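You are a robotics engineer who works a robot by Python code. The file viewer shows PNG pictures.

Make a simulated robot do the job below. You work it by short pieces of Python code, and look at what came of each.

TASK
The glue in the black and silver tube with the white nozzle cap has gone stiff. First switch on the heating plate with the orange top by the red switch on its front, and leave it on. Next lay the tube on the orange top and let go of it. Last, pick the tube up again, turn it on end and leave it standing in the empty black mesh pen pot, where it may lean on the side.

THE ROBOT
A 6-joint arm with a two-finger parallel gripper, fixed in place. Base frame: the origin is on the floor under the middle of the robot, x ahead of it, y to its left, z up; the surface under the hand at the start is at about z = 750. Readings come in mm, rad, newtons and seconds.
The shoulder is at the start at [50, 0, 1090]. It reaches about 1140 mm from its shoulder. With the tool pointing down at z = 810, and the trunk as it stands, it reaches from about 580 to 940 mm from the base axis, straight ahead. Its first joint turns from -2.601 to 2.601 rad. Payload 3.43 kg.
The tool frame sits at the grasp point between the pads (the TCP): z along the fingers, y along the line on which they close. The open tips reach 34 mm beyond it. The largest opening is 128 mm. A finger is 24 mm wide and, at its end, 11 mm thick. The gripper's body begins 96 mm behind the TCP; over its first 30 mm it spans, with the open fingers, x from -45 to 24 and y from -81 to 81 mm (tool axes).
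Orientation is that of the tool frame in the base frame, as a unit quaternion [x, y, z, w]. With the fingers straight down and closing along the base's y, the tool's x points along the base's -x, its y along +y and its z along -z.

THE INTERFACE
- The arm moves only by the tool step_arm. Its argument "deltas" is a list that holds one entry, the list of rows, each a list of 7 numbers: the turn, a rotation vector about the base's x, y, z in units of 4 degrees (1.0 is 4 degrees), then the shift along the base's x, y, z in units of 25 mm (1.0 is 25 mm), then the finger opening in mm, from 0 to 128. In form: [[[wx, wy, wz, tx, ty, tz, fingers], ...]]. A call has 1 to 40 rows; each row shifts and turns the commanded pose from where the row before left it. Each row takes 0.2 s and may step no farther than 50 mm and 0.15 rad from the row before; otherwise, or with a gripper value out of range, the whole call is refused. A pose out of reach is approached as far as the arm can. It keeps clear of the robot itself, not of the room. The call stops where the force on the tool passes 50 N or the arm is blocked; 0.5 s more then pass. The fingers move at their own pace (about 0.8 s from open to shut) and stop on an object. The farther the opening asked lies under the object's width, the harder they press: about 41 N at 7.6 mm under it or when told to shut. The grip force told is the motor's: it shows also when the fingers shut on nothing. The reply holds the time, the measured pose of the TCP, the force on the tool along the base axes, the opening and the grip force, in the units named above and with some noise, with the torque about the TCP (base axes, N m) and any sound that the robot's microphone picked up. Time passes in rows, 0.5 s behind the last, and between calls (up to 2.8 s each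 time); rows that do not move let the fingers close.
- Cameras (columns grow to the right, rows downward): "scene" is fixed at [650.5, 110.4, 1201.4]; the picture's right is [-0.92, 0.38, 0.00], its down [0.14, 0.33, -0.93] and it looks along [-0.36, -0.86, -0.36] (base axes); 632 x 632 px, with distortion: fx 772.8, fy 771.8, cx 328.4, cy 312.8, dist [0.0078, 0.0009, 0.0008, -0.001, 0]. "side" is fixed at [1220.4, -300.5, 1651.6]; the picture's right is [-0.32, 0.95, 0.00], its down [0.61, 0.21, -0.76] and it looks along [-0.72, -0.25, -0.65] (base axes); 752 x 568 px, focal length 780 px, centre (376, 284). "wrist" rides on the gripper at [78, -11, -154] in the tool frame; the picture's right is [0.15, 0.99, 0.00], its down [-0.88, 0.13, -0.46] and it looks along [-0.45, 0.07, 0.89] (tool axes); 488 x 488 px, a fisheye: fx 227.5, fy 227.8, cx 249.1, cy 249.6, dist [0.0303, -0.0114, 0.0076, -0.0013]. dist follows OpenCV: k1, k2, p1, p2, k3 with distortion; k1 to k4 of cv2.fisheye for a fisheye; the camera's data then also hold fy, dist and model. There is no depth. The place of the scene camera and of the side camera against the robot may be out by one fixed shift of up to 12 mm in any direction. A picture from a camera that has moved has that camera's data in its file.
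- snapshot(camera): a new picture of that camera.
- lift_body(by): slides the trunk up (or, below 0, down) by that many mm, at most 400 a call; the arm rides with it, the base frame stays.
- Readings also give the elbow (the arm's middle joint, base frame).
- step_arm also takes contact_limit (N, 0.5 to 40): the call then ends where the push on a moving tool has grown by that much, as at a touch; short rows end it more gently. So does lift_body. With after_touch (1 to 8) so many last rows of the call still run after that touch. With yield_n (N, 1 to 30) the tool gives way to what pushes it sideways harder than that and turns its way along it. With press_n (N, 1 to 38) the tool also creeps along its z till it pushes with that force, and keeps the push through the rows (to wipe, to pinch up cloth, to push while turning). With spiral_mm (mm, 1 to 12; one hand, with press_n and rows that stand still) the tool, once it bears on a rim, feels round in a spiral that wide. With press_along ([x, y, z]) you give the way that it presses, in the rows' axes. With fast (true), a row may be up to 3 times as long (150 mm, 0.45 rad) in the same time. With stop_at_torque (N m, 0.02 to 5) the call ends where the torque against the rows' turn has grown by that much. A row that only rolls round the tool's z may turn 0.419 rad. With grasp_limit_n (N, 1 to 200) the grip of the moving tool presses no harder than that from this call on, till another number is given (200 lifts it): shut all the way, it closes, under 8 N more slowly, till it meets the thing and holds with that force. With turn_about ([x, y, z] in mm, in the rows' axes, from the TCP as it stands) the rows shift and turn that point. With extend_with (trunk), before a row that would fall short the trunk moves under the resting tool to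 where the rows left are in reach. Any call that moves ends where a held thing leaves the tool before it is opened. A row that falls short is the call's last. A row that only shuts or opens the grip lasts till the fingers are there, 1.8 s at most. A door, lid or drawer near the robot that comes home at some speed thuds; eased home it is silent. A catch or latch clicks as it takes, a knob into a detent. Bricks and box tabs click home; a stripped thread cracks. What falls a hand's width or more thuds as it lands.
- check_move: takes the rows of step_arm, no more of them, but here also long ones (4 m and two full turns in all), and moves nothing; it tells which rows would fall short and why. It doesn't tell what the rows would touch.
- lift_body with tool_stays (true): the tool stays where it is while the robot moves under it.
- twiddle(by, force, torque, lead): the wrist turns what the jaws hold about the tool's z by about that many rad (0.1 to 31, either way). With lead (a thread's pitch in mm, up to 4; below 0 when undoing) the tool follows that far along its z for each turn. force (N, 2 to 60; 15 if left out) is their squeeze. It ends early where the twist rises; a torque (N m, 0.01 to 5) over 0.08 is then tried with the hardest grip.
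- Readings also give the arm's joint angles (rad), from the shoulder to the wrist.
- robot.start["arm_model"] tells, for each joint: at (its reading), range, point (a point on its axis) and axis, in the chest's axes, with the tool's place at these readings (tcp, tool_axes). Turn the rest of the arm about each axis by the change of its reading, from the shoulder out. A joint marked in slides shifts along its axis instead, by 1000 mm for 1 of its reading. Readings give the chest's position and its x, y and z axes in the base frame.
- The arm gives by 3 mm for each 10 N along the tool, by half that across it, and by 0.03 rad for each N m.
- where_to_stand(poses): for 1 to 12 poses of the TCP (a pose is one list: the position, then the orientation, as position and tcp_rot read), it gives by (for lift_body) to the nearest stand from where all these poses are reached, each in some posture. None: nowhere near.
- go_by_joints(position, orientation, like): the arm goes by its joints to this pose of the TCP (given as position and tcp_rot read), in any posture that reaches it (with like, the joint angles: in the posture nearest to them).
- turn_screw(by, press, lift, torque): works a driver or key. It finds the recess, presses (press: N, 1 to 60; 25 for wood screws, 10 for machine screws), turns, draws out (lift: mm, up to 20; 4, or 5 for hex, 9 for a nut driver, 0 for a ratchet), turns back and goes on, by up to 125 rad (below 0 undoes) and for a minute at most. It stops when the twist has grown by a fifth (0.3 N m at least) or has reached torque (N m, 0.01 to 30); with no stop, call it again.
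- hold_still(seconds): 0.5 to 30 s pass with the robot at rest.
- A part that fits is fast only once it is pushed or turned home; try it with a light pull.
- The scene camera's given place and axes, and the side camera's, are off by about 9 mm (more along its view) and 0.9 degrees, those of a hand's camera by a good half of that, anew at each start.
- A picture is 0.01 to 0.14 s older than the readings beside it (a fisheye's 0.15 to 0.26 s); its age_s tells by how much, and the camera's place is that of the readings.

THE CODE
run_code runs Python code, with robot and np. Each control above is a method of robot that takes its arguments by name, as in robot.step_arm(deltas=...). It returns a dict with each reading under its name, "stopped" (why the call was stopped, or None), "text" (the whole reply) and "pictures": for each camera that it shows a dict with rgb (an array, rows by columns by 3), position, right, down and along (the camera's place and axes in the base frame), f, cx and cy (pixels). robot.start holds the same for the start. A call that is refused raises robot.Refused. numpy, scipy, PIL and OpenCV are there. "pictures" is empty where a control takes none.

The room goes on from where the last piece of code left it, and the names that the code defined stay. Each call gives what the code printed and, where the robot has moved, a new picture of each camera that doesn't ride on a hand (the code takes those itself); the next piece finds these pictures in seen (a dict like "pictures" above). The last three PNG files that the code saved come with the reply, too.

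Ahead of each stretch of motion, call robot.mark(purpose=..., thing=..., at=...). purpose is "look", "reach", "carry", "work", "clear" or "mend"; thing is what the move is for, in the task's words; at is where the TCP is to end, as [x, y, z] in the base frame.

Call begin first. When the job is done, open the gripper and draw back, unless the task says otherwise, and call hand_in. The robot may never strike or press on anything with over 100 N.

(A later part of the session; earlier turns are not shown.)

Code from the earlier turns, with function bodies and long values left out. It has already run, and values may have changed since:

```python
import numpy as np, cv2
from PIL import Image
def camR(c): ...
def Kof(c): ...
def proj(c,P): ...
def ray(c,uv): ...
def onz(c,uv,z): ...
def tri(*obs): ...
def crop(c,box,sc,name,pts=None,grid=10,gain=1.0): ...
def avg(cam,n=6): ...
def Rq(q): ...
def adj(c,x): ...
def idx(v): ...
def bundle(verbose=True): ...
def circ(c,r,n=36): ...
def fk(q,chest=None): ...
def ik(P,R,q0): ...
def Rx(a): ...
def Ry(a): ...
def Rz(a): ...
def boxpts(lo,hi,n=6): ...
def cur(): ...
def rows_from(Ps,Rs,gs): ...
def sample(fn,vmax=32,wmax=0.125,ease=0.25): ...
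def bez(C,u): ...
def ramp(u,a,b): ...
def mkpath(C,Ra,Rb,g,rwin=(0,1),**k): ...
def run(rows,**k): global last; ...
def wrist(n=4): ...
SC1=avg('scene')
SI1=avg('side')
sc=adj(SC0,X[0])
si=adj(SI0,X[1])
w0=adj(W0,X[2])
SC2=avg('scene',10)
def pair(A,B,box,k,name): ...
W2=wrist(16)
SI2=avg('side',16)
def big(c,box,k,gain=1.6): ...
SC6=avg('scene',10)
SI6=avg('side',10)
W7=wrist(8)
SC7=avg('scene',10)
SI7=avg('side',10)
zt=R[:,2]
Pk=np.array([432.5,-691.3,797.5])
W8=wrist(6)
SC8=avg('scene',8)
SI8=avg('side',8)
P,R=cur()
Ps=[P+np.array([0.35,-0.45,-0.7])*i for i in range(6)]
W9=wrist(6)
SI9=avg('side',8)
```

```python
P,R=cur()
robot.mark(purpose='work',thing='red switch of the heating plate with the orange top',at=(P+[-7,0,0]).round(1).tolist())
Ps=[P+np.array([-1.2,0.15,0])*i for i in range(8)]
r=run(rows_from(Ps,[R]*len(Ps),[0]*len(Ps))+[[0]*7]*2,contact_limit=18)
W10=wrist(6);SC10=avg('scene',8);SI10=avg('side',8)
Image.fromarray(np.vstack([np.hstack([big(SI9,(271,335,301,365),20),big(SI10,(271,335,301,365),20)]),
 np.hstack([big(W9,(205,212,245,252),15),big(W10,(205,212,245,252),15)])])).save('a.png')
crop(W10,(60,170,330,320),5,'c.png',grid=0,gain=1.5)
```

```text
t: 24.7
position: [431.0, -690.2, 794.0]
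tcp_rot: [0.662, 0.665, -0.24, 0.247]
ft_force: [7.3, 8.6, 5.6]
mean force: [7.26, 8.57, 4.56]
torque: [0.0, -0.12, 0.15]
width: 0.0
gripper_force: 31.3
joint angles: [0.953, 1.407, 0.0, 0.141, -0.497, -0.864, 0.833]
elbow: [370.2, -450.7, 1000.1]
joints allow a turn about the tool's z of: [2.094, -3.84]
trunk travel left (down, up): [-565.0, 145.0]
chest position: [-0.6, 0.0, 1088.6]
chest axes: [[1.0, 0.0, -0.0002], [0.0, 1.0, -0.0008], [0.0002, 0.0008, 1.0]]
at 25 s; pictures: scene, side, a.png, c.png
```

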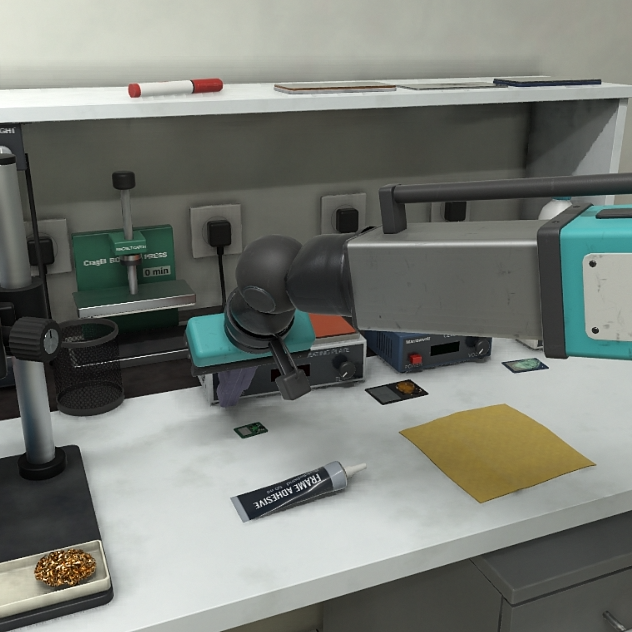

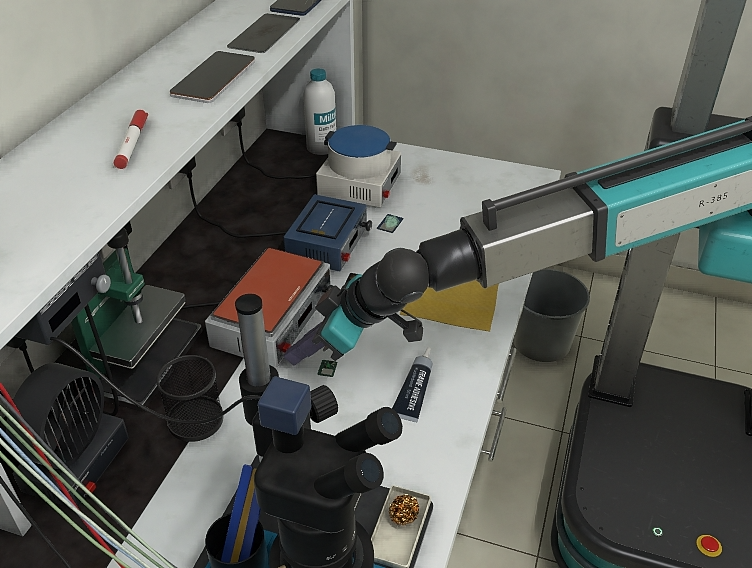

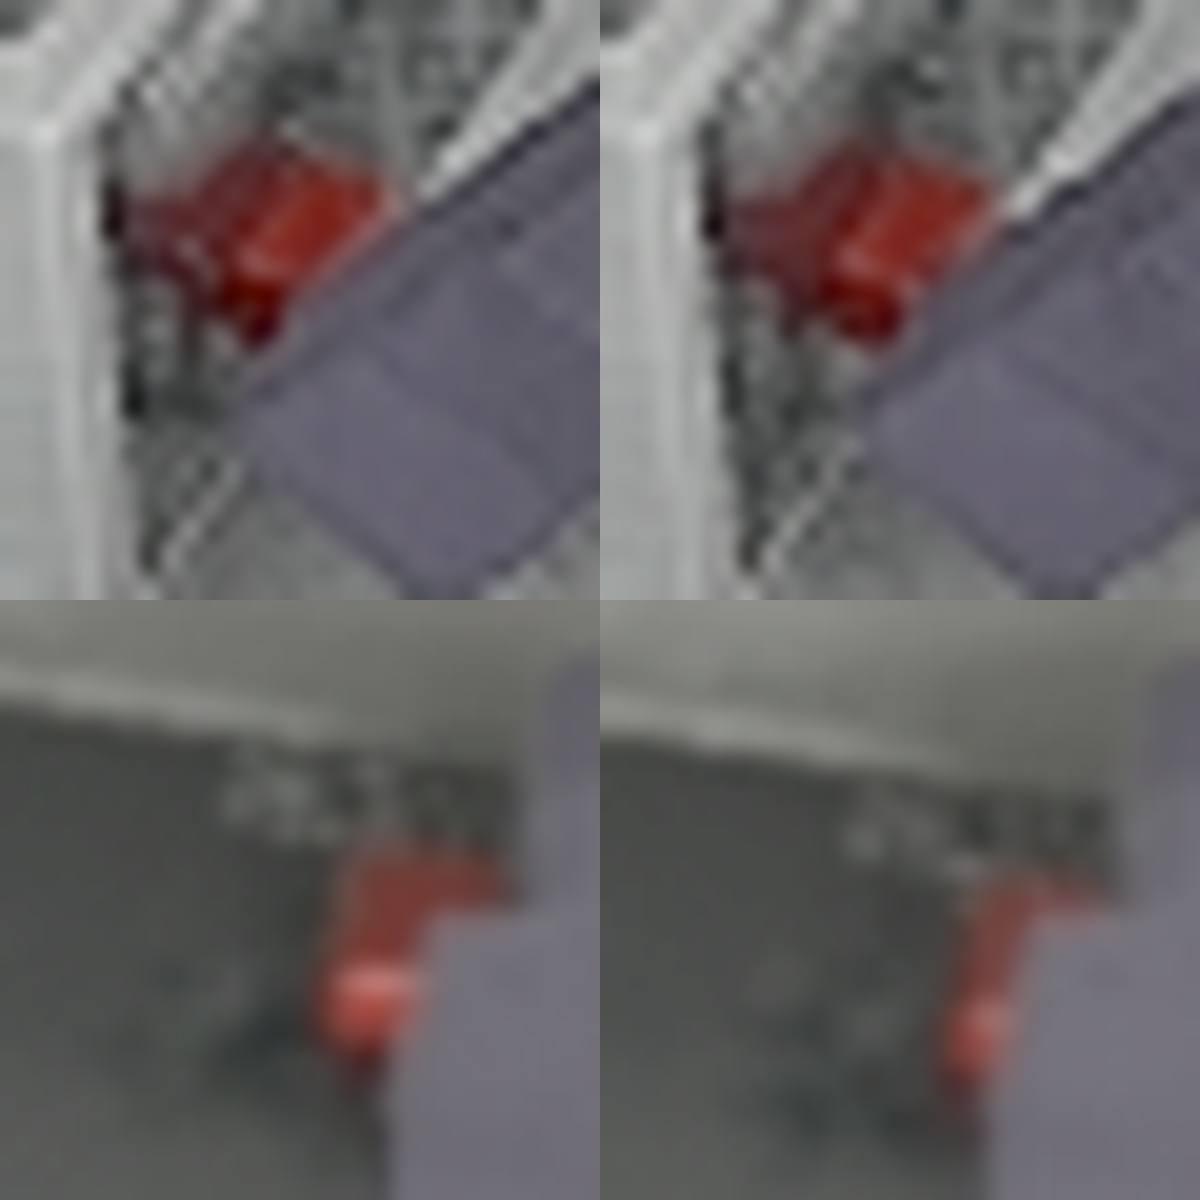

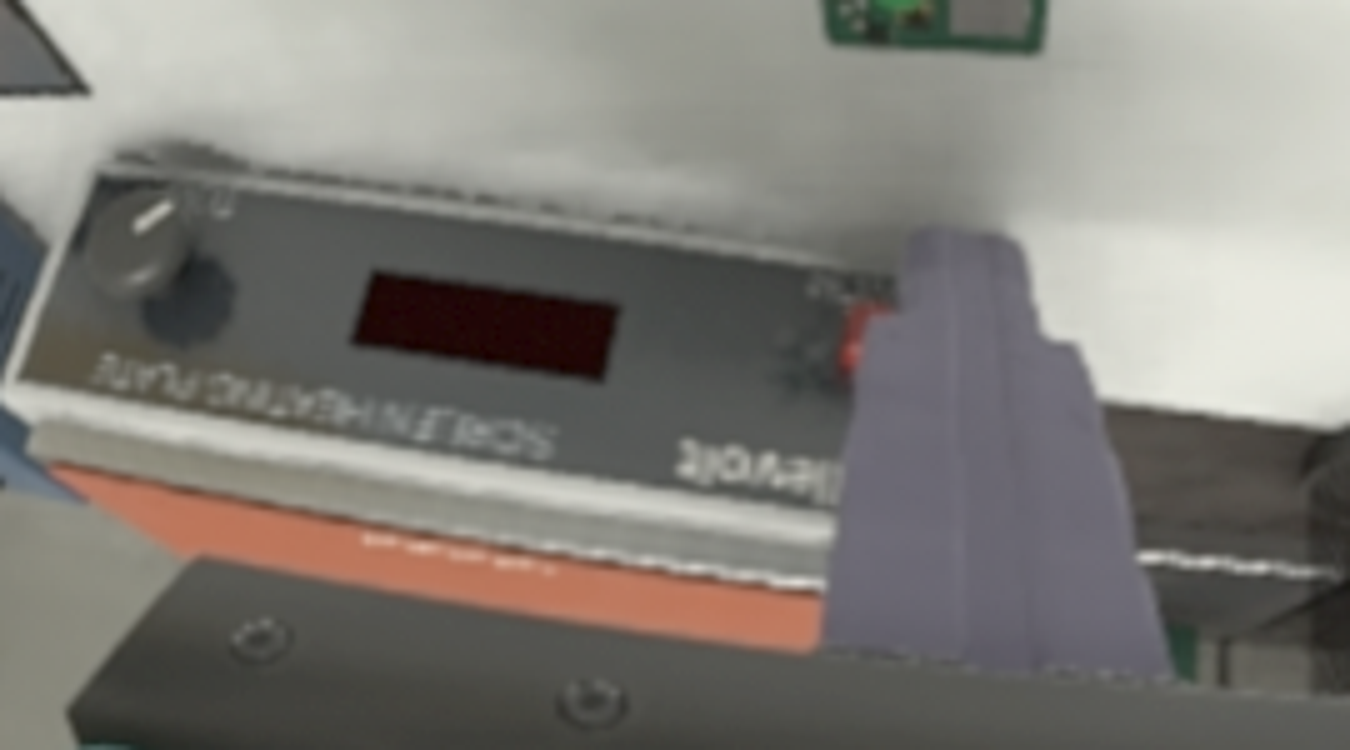

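```python
P,R=cur()
robot.mark(purpose='work',thing='red switch of the heating plate with the orange top',at=(P+[1,-2,-3]).round(1).tolist())
Ps=[P+np.array([0.55,-0.35,-0.95])*i for i in range(8)]
r=run(rows_from(Ps,[R]*len(Ps),[0]*len(Ps))+[[0]*7]*2,contact_limit=18)
W11=wrist(6);SC11=avg('scene',8);SI11=avg('side',8)
Image.fromarray(np.vstack([np.hstack([big(SI10,(271,335,301,365),20),big(SI11,(271,335,301,365),20)]),
 np.hstack([big(W10,(205,212,245,252),15),big(W11,(205,212,245,252),15)])])).save('a.png')
crop(W11,(60,170,330,320),5,'c.png',grid=0,gain=1.5)
```

```text
t: 26.7
position: [432.4, -691.5, 792.6]
tcp_rot: [0.664, 0.663, -0.244, 0.244]
ft_force: [0.4, 12.9, 12.6]
mean force: [-0.1, 13.02, 12.83]
torque: [-0.15, 0.1, -0.1]
width: 0.0
gripper_force: 31.9
joint angles: [0.948, 1.403, 0.0, 0.145, -0.518, -0.869, 0.855]
elbow: [375.4, -451.1, 994.5]
joints allow a turn about the tool's z of: [2.094, -3.84]
trunk travel left (down, up): [-565.0, 145.0]
chest position: [-1.0, 1.1, 1089.7]
chest axes: [[1.0, 0.0, 0.0007], [0.0, 1.0, -0.0016], [-0.0007, 0.0016, 1.0]]
at 27 s; pictures: scene, side, a.png, c.png
```

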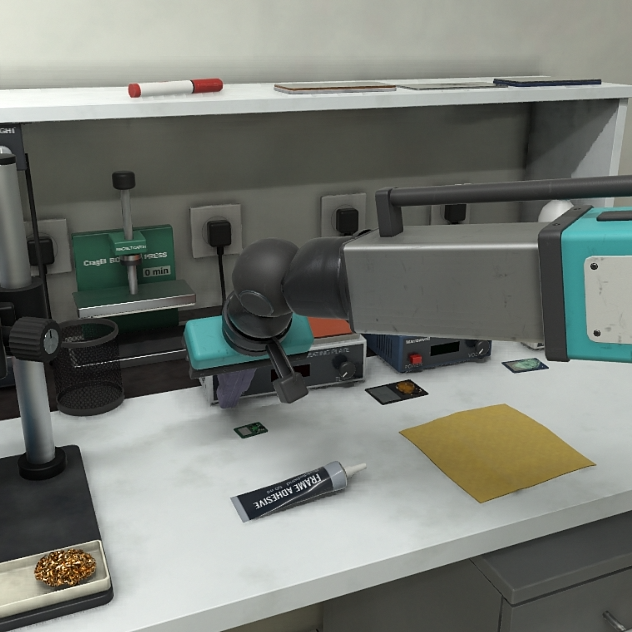

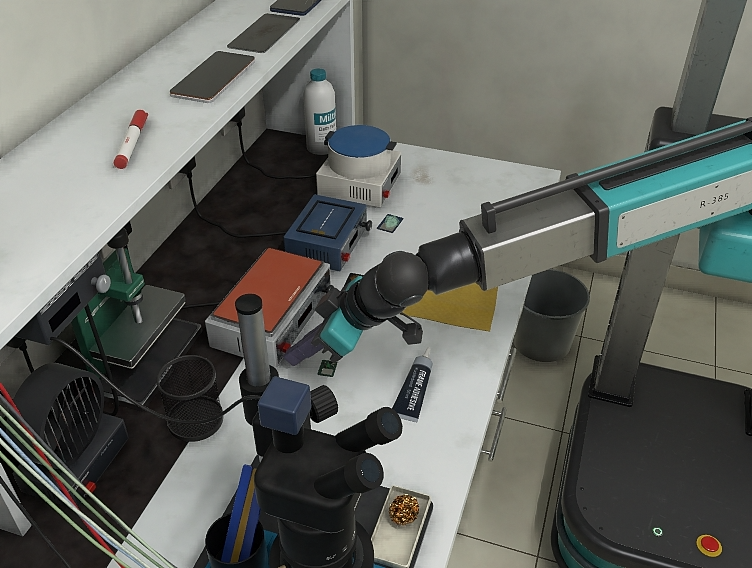

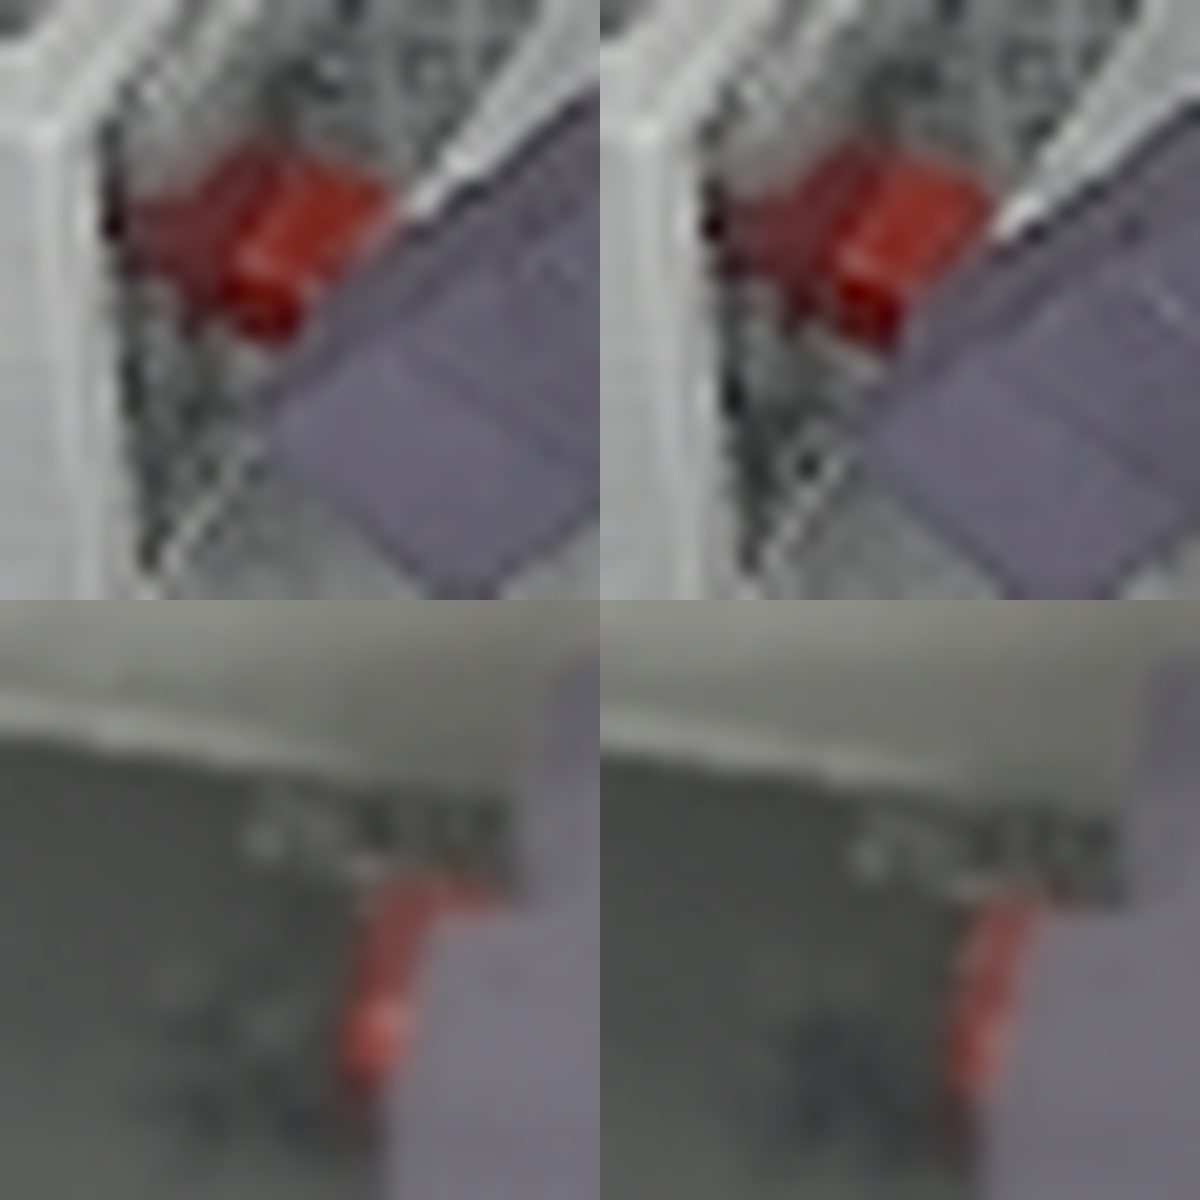

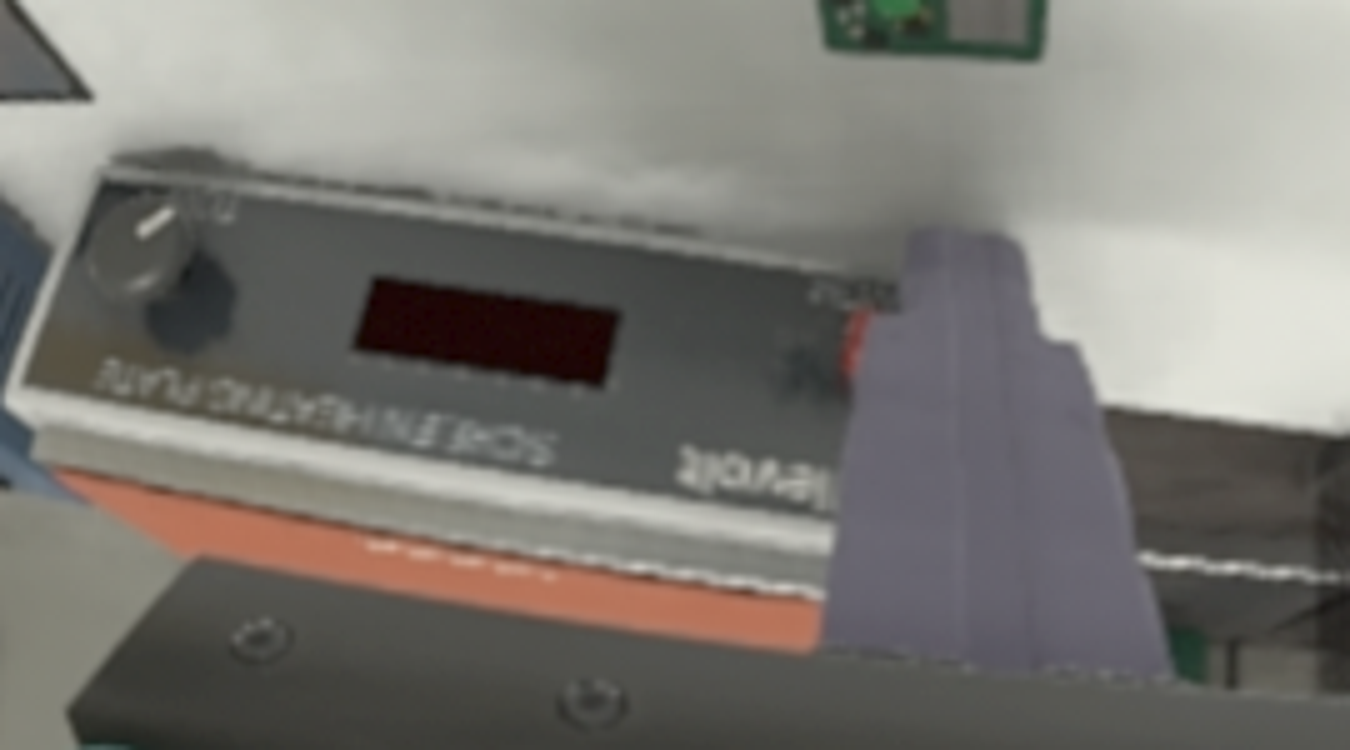

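```python
def dif(A,B): return np.clip(128+4*(B['rgb'].astype(int)-A['rgb']),0,255).astype(np.uint8)
Image.fromarray(np.hstack([dif(SC1,SC2)[:568],dif(SI1,SI2)])).save('a.png')
Image.fromarray(np.hstack([big(W2,(370,270,420,320),12,2),big(SI2,(65,462,115,512),12,2)])).save('b.png')
pair(SC6,SC7,(215,372,250,405),13,'c.png')
```

```text
at 27 s; pictures: a.png, b.png, c.png
```

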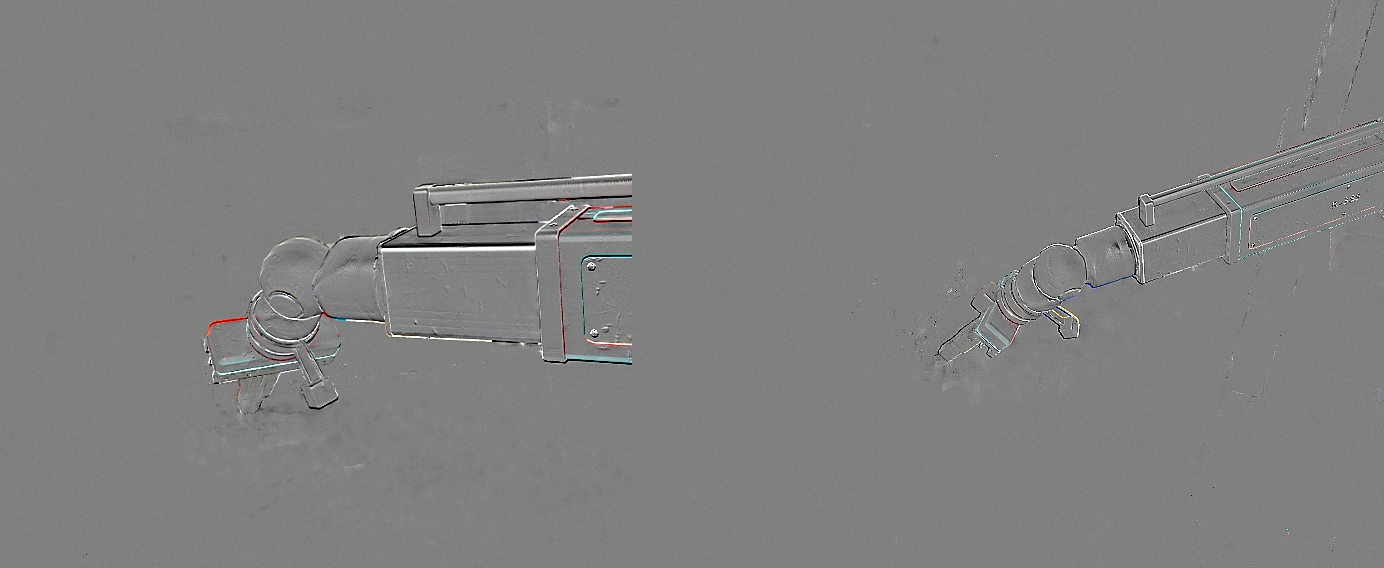

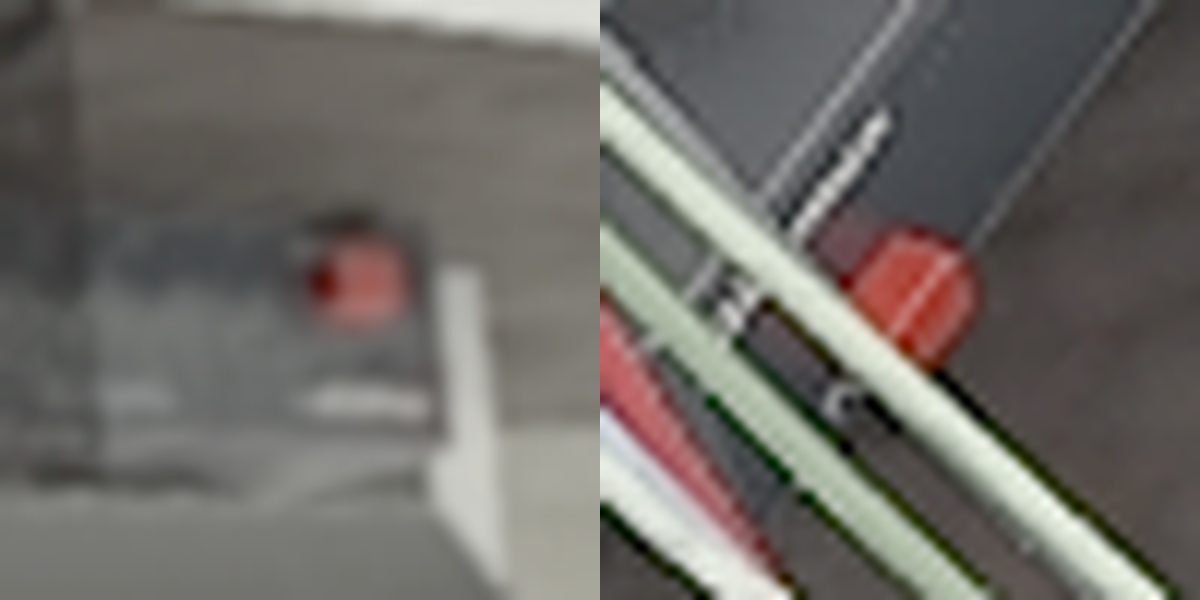

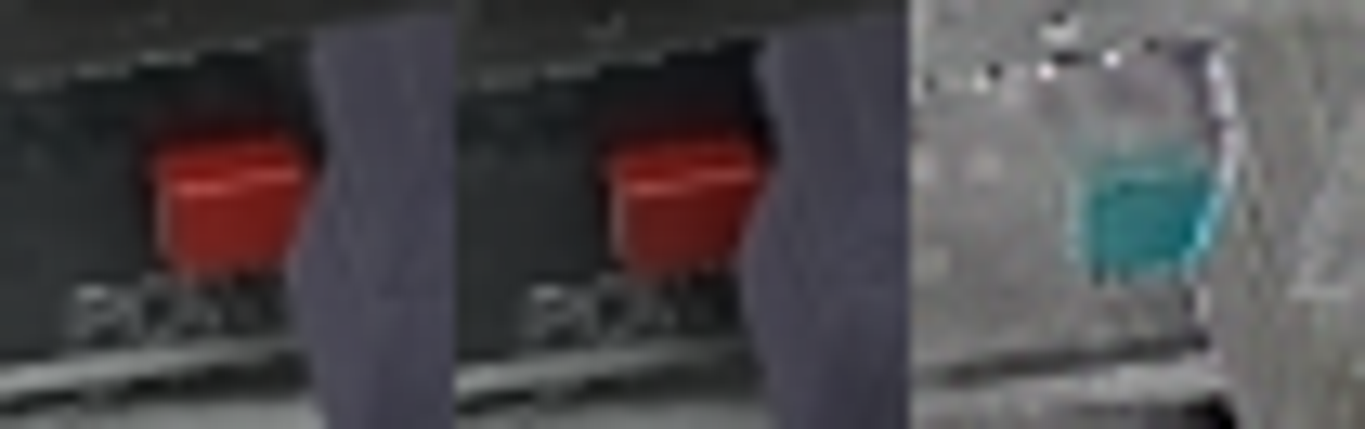

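```python
P,R=cur()
C=np.array([429.7,-696.85,785.05])   # commanded pose, summed from the rows
Pk=np.array([410.3,-689.5,790.0])
robot.mark(purpose='work',thing='red switch of the heating plate with the orange top',at=(Pk+[0,-2,-1]).round(1).tolist())
Ps=[C,np.array([430,-693.5,789])]
Ps+=mkpath([[430,-689.5,792.5],[427,-681,793.5],Pk+[1,11,2],Pk+[0,2,0.4]],R,R,0,vmax=6)[0]
Ps+=[Pk+np.array([-0.12,-0.8,-0.65])*i for i in range(0,7)]
CMD=Ps[-1].copy()
r=run(rows_from(Ps,[R]*len(Ps),[0]*len(Ps))+[[0]*7]*2)
W12=wrist(6);SC12=avg('scene',8);SI12=avg('side',8)
Image.fromarray(np.vstack([np.hstack([big(SI7,(271,335,301,365),20),big(SI12,(271,335,301,365),20)]),
 np.hstack([big(SC7,(218,374,248,404),20),big(SC12,(218,374,248,404),20)])])).save('a.png')
crop(W12,(60,170,330,320),5,'c.png',grid=0,gain=1.5)
```

```text
t: 30.2
position: [410.6, -692.1, 786.6]
tcp_rot: [0.665, 0.665, -0.24, 0.242]
ft_force: [-0.2, 5.1, 0.0]
mean force: [0.18, 5.44, 0.34]
torque: [0.08, -0.03, 0.01]
width: 0.0
gripper_force: 31.5
joint angles: [0.977, 1.396, 0.0, 0.134, -0.492, -0.853, 0.817]
elbow: [356.9, -455.4, 992.1]
joints allow a turn about the tool's z of: [2.094, -3.84]
trunk travel left (down, up): [-565.0, 145.0]
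chest position: [-1.4, 0.7, 1089.2]
chest axes: [[1.0, 0.0, 0.0002], [0.0, 1.0, -0.0004], [-0.0002, 0.0004, 1.0]]
at 30 s; pictures: scene, side, a.png, c.png
```

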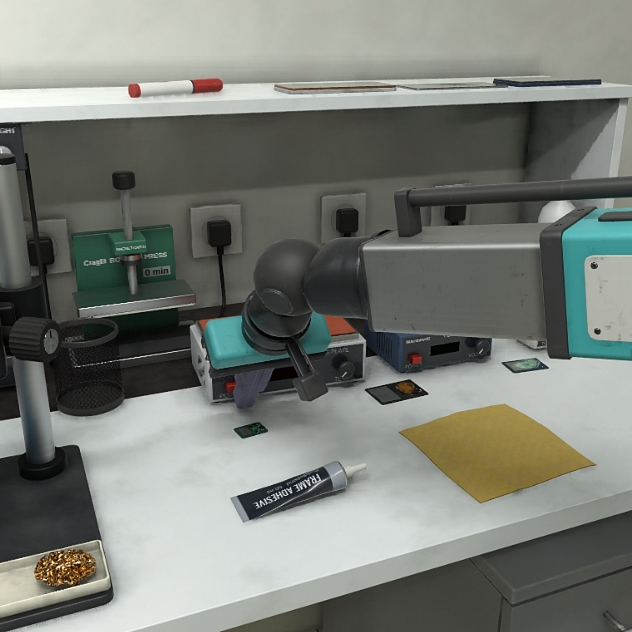

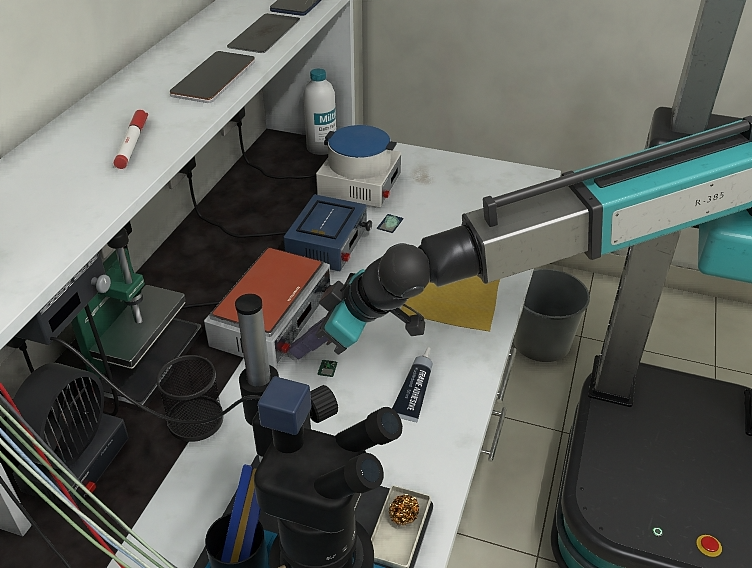

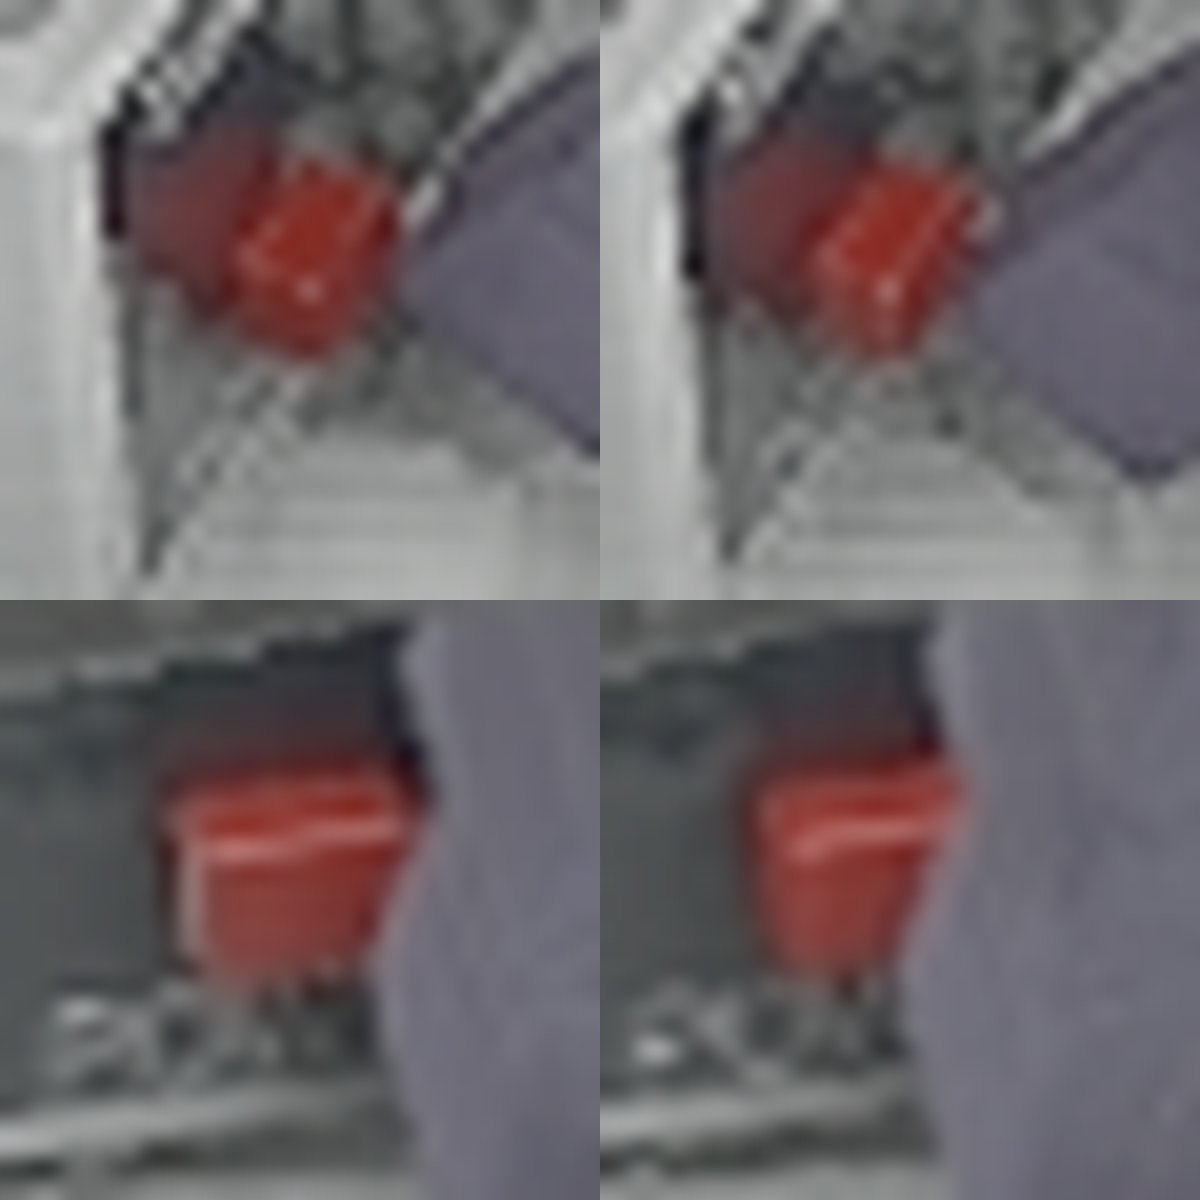

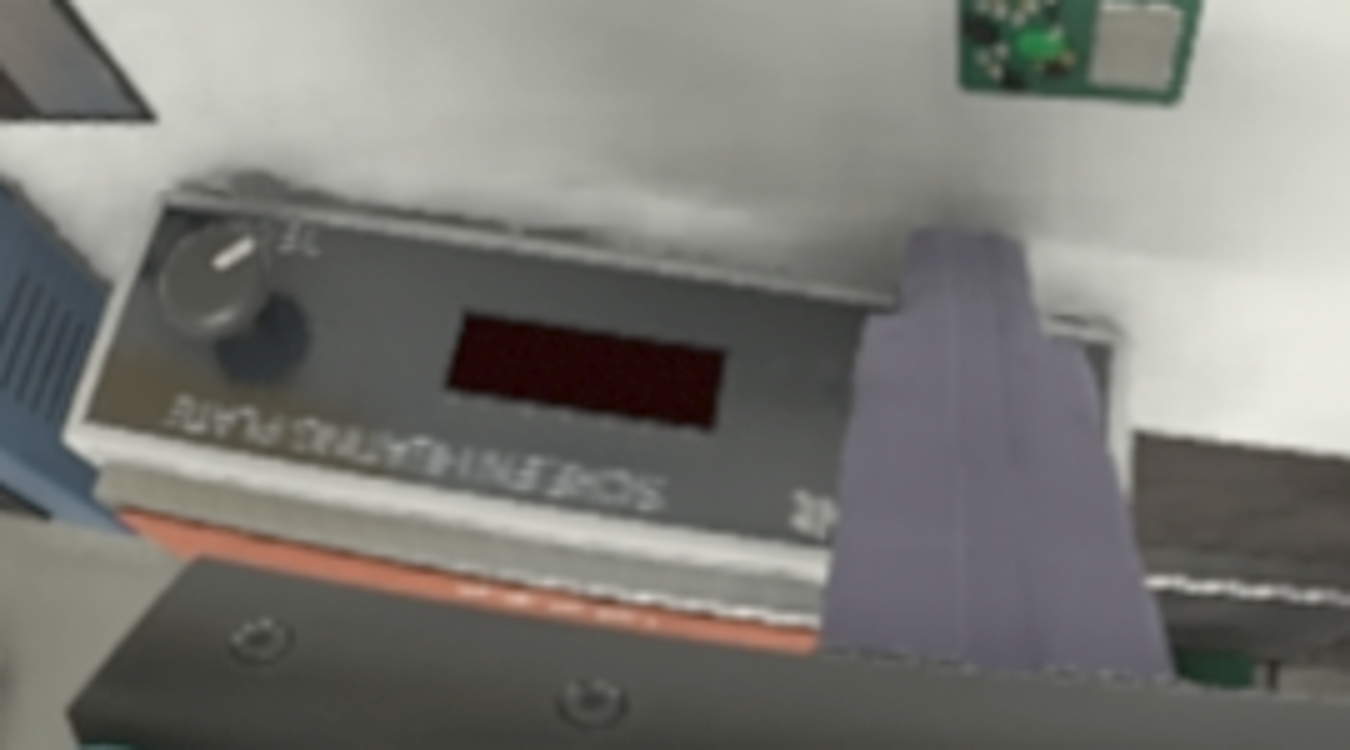

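```python
print('knob face',tri((sc,(351.5,370)),(si,(333.5,288.7)),(w0,(166.5,167))))
print('blue knob',tri((sc,(482,348)),(w0,(179,48))),'blue switch',tri((sc,(416.5,359.5)),(si,(347.5,257)),(w0,(166.8,106.7))))
print('switch now',tri((sc,(231.9,387.8)),(si,(287.3,347.9))))
P,R=cur()
tips=np.array([[a,b,34] for a in(-10.5,10.5) for b in(-9,9)])@R.T+P
print(tips)
crop(SI12,(270,325,320,375),16,'a.png',pts=proj(si,tips),gain=1.6,grid=0)
```

```text
knob face (array([ 267.56, -702.83,  779.08]), [0.7, 0.4, 0.4])
blue knob (array([  66.65, -707.04,  774.75]), [0.6, 0.6]) blue switch (array([ 167.3 , -713.78,  771.82]), [0.4, 0.5, 0.4])
switch now (array([ 421.65, -722.37,  773.86]), [0.2, 0.2])
[[ 401.68 -721.95  767.2 ]
 [ 419.68 -721.94  767.25]
 [ 401.7  -705.83  753.74]
 [ 419.7  -705.81  753.79]]
at 30 s; pictures: a.png
```

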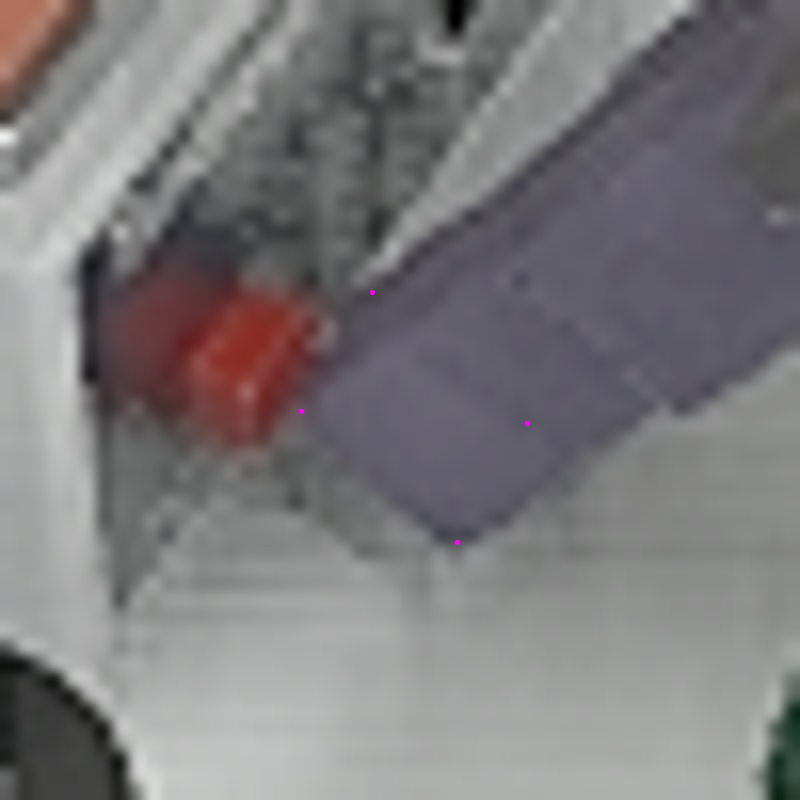

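```python
P,R=cur()
robot.mark(purpose='work',thing='red switch of the heating plate with the orange top',at=[419,-693.5,791.5])
Ps=[CMD]+[np.array(p,float) for p in[[411,-691,785.7],[415,-690.5,785.1],[418,-692.5,784.9],[418.5,-694.2,785.1],[418.5,-694.6,786.2],[418.5,-694.7,787.5],[418.5,-694.8,788.8],[418.5,-694.9,790.1],[418.5,-695,791.4]]]
CMD=Ps[-1].copy()
r=run(rows_from(Ps,[R]*len(Ps),[0]*len(Ps))+[[0]*7]*2)
W13=wrist(6);SC13=avg('scene',8);SI13=avg('side',8)
Image.fromarray(np.vstack([np.hstack([big(SI12,(271,335,301,365),20),big(SI13,(271,335,301,365),20)]),
 np.hstack([big(SC12,(208,374,238,404),20),big(SC13,(208,374,238,404),20)])])).save('a.png')
crop(W13,(60,170,330,320),5,'c.png',grid=0,gain=1.5)
```

```text
t: 32.5
position: [418.8, -695.8, 790.9]
tcp_rot: [0.666, 0.663, -0.243, 0.24]
ft_force: [-5.7, 3.8, -0.4]
mean force: [-5.2, 3.04, -0.81]
torque: [0.08, 0.1, -0.14]
width: 0.0
gripper_force: 31.8
joint angles: [0.969, 1.405, 0.0, 0.141, -0.503, -0.871, 0.829]
elbow: [364.3, -459.5, 996.5]
joints allow a turn about the tool's z of: [2.094, -3.84]
trunk travel left (down, up): [-565.0, 145.0]
chest position: [-1.7, 0.6, 1089.2]
chest axes: [[1.0, 0.0, 0.0005], [0.0, 1.0, -0.0002], [-0.0005, 0.0002, 1.0]]
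at 33 s; pictures: scene, side, a.png, c.png
```

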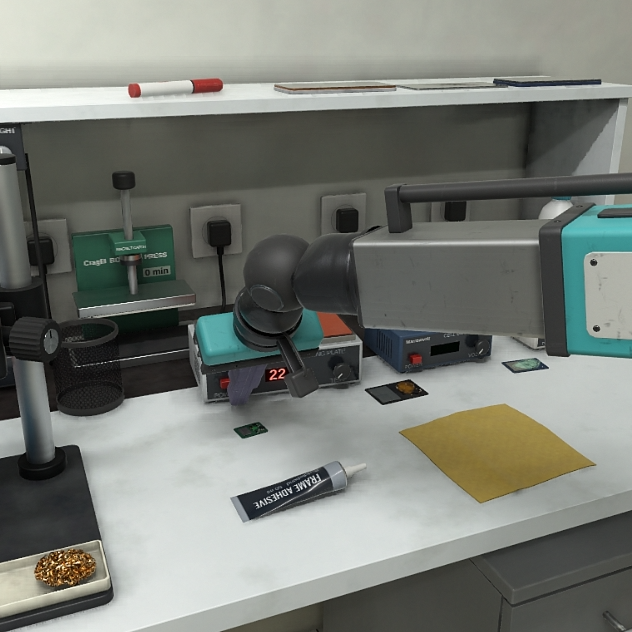

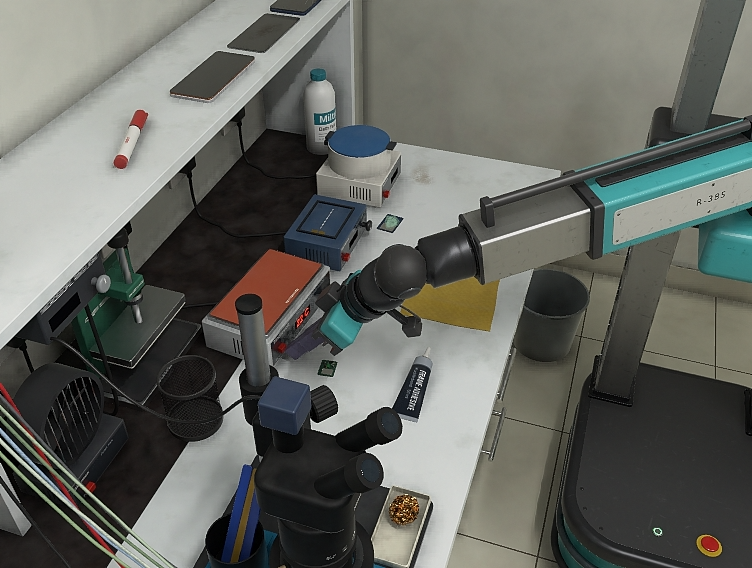

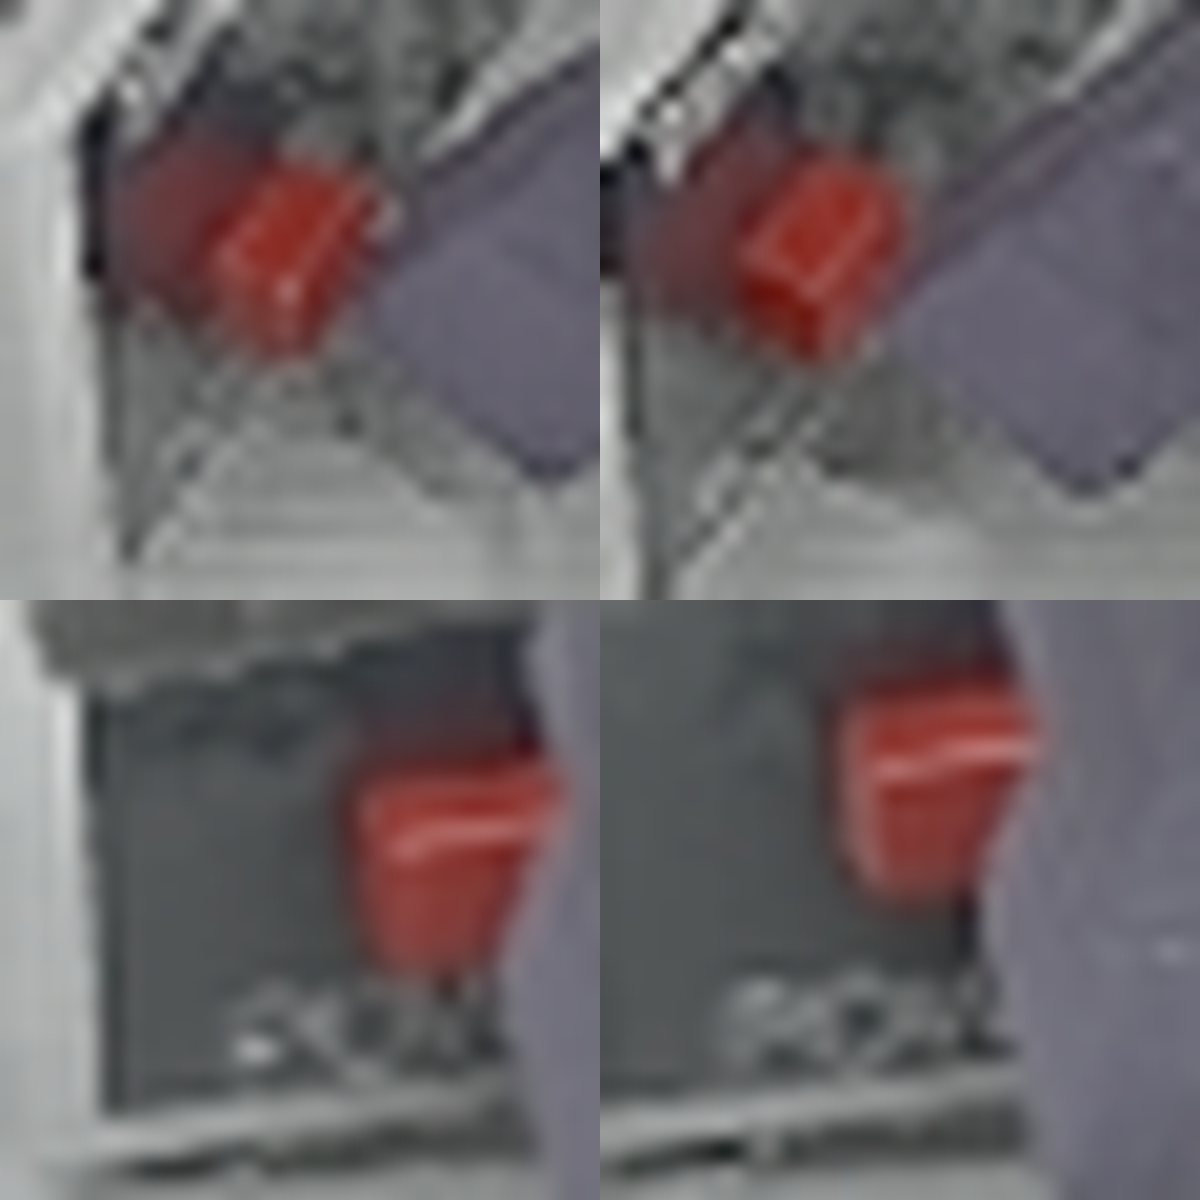

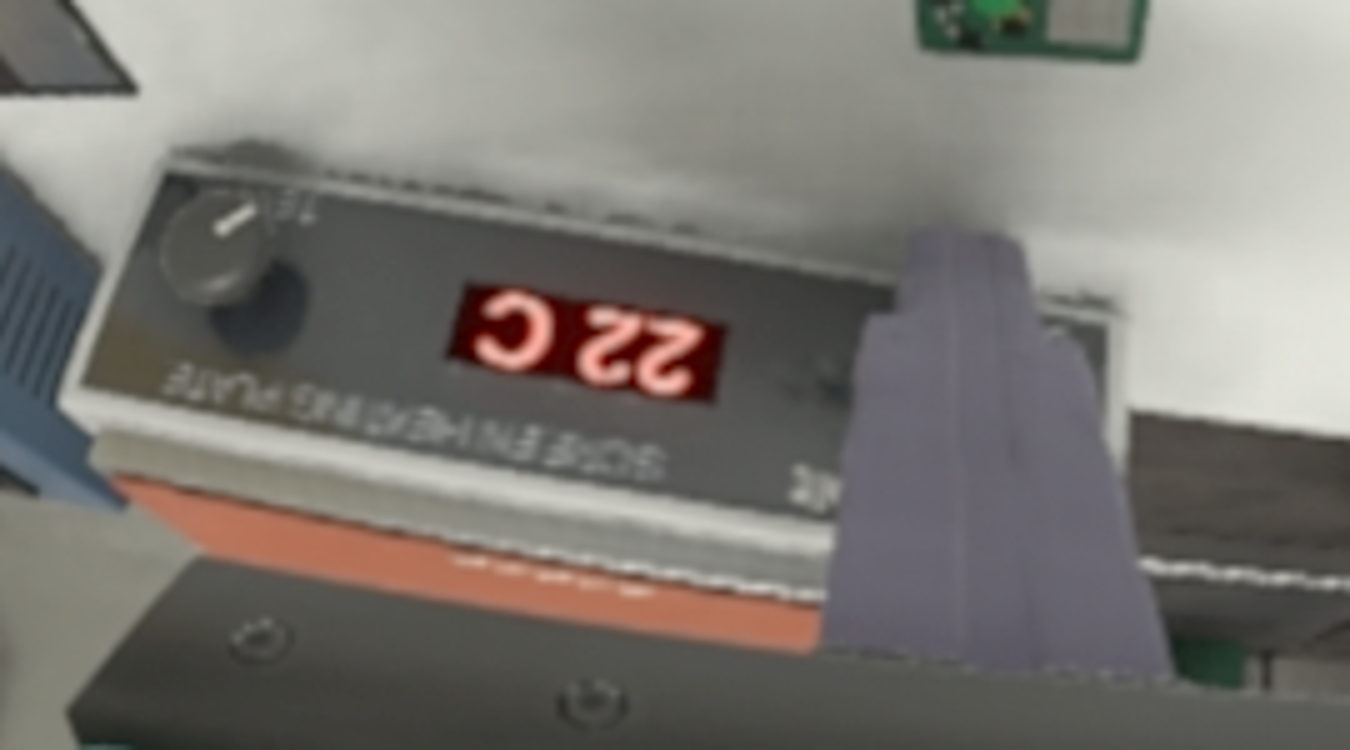

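```python
P,R=cur()
robot.mark(purpose='work',thing='red switch of the heating plate with the orange top',at=(P+[0,0,2.5]).round(1).tolist())
Ps=[CMD+np.array([-0.6,0.0,0.8])*i for i in range(5)]
CMD=Ps[-1].copy()
r=run(rows_from(Ps,[R]*len(Ps),[0]*len(Ps)))
W14=wrist(6);SC14=avg('scene',8);SI14=avg('side',8)
Image.fromarray(np.vstack([np.hstack([big(SI13,(267,332,297,362),15),big(SI14,(267,332,297,362),15)]),
 np.hstack([big(SC13,(208,372,238,402),15),big(SC14,(208,372,238,402),15)])])).save('a.png')
crop(SI14,(195,235,345,375),8,'b.png')
```

```text
t: 33.4
position: [418.5, -694.9, 794.5]
tcp_rot: [0.665, 0.664, -0.242, 0.242]
ft_force: [-2.8, 0.5, -1.4]
torque: [0.08, 0.01, -0.08]
width: 0.0
gripper_force: 31.7
joint angles: [0.969, 1.408, 0.0, 0.14, -0.499, -0.869, 0.824]
elbow: [361.4, -456.5, 998.9]
joints allow a turn about the tool's z of: [2.094, -3.84]
trunk travel left (down, up): [-565.0, 145.0]
chest position: [-1.4, 0.3, 1089.1]
chest axes: [[1.0, 0.0, 0.0002], [0.0, 1.0, 0.0001], [-0.0002, -0.0001, 1.0]]
heard: click
at 33 s; pictures: scene, side, a.png, b.png
```

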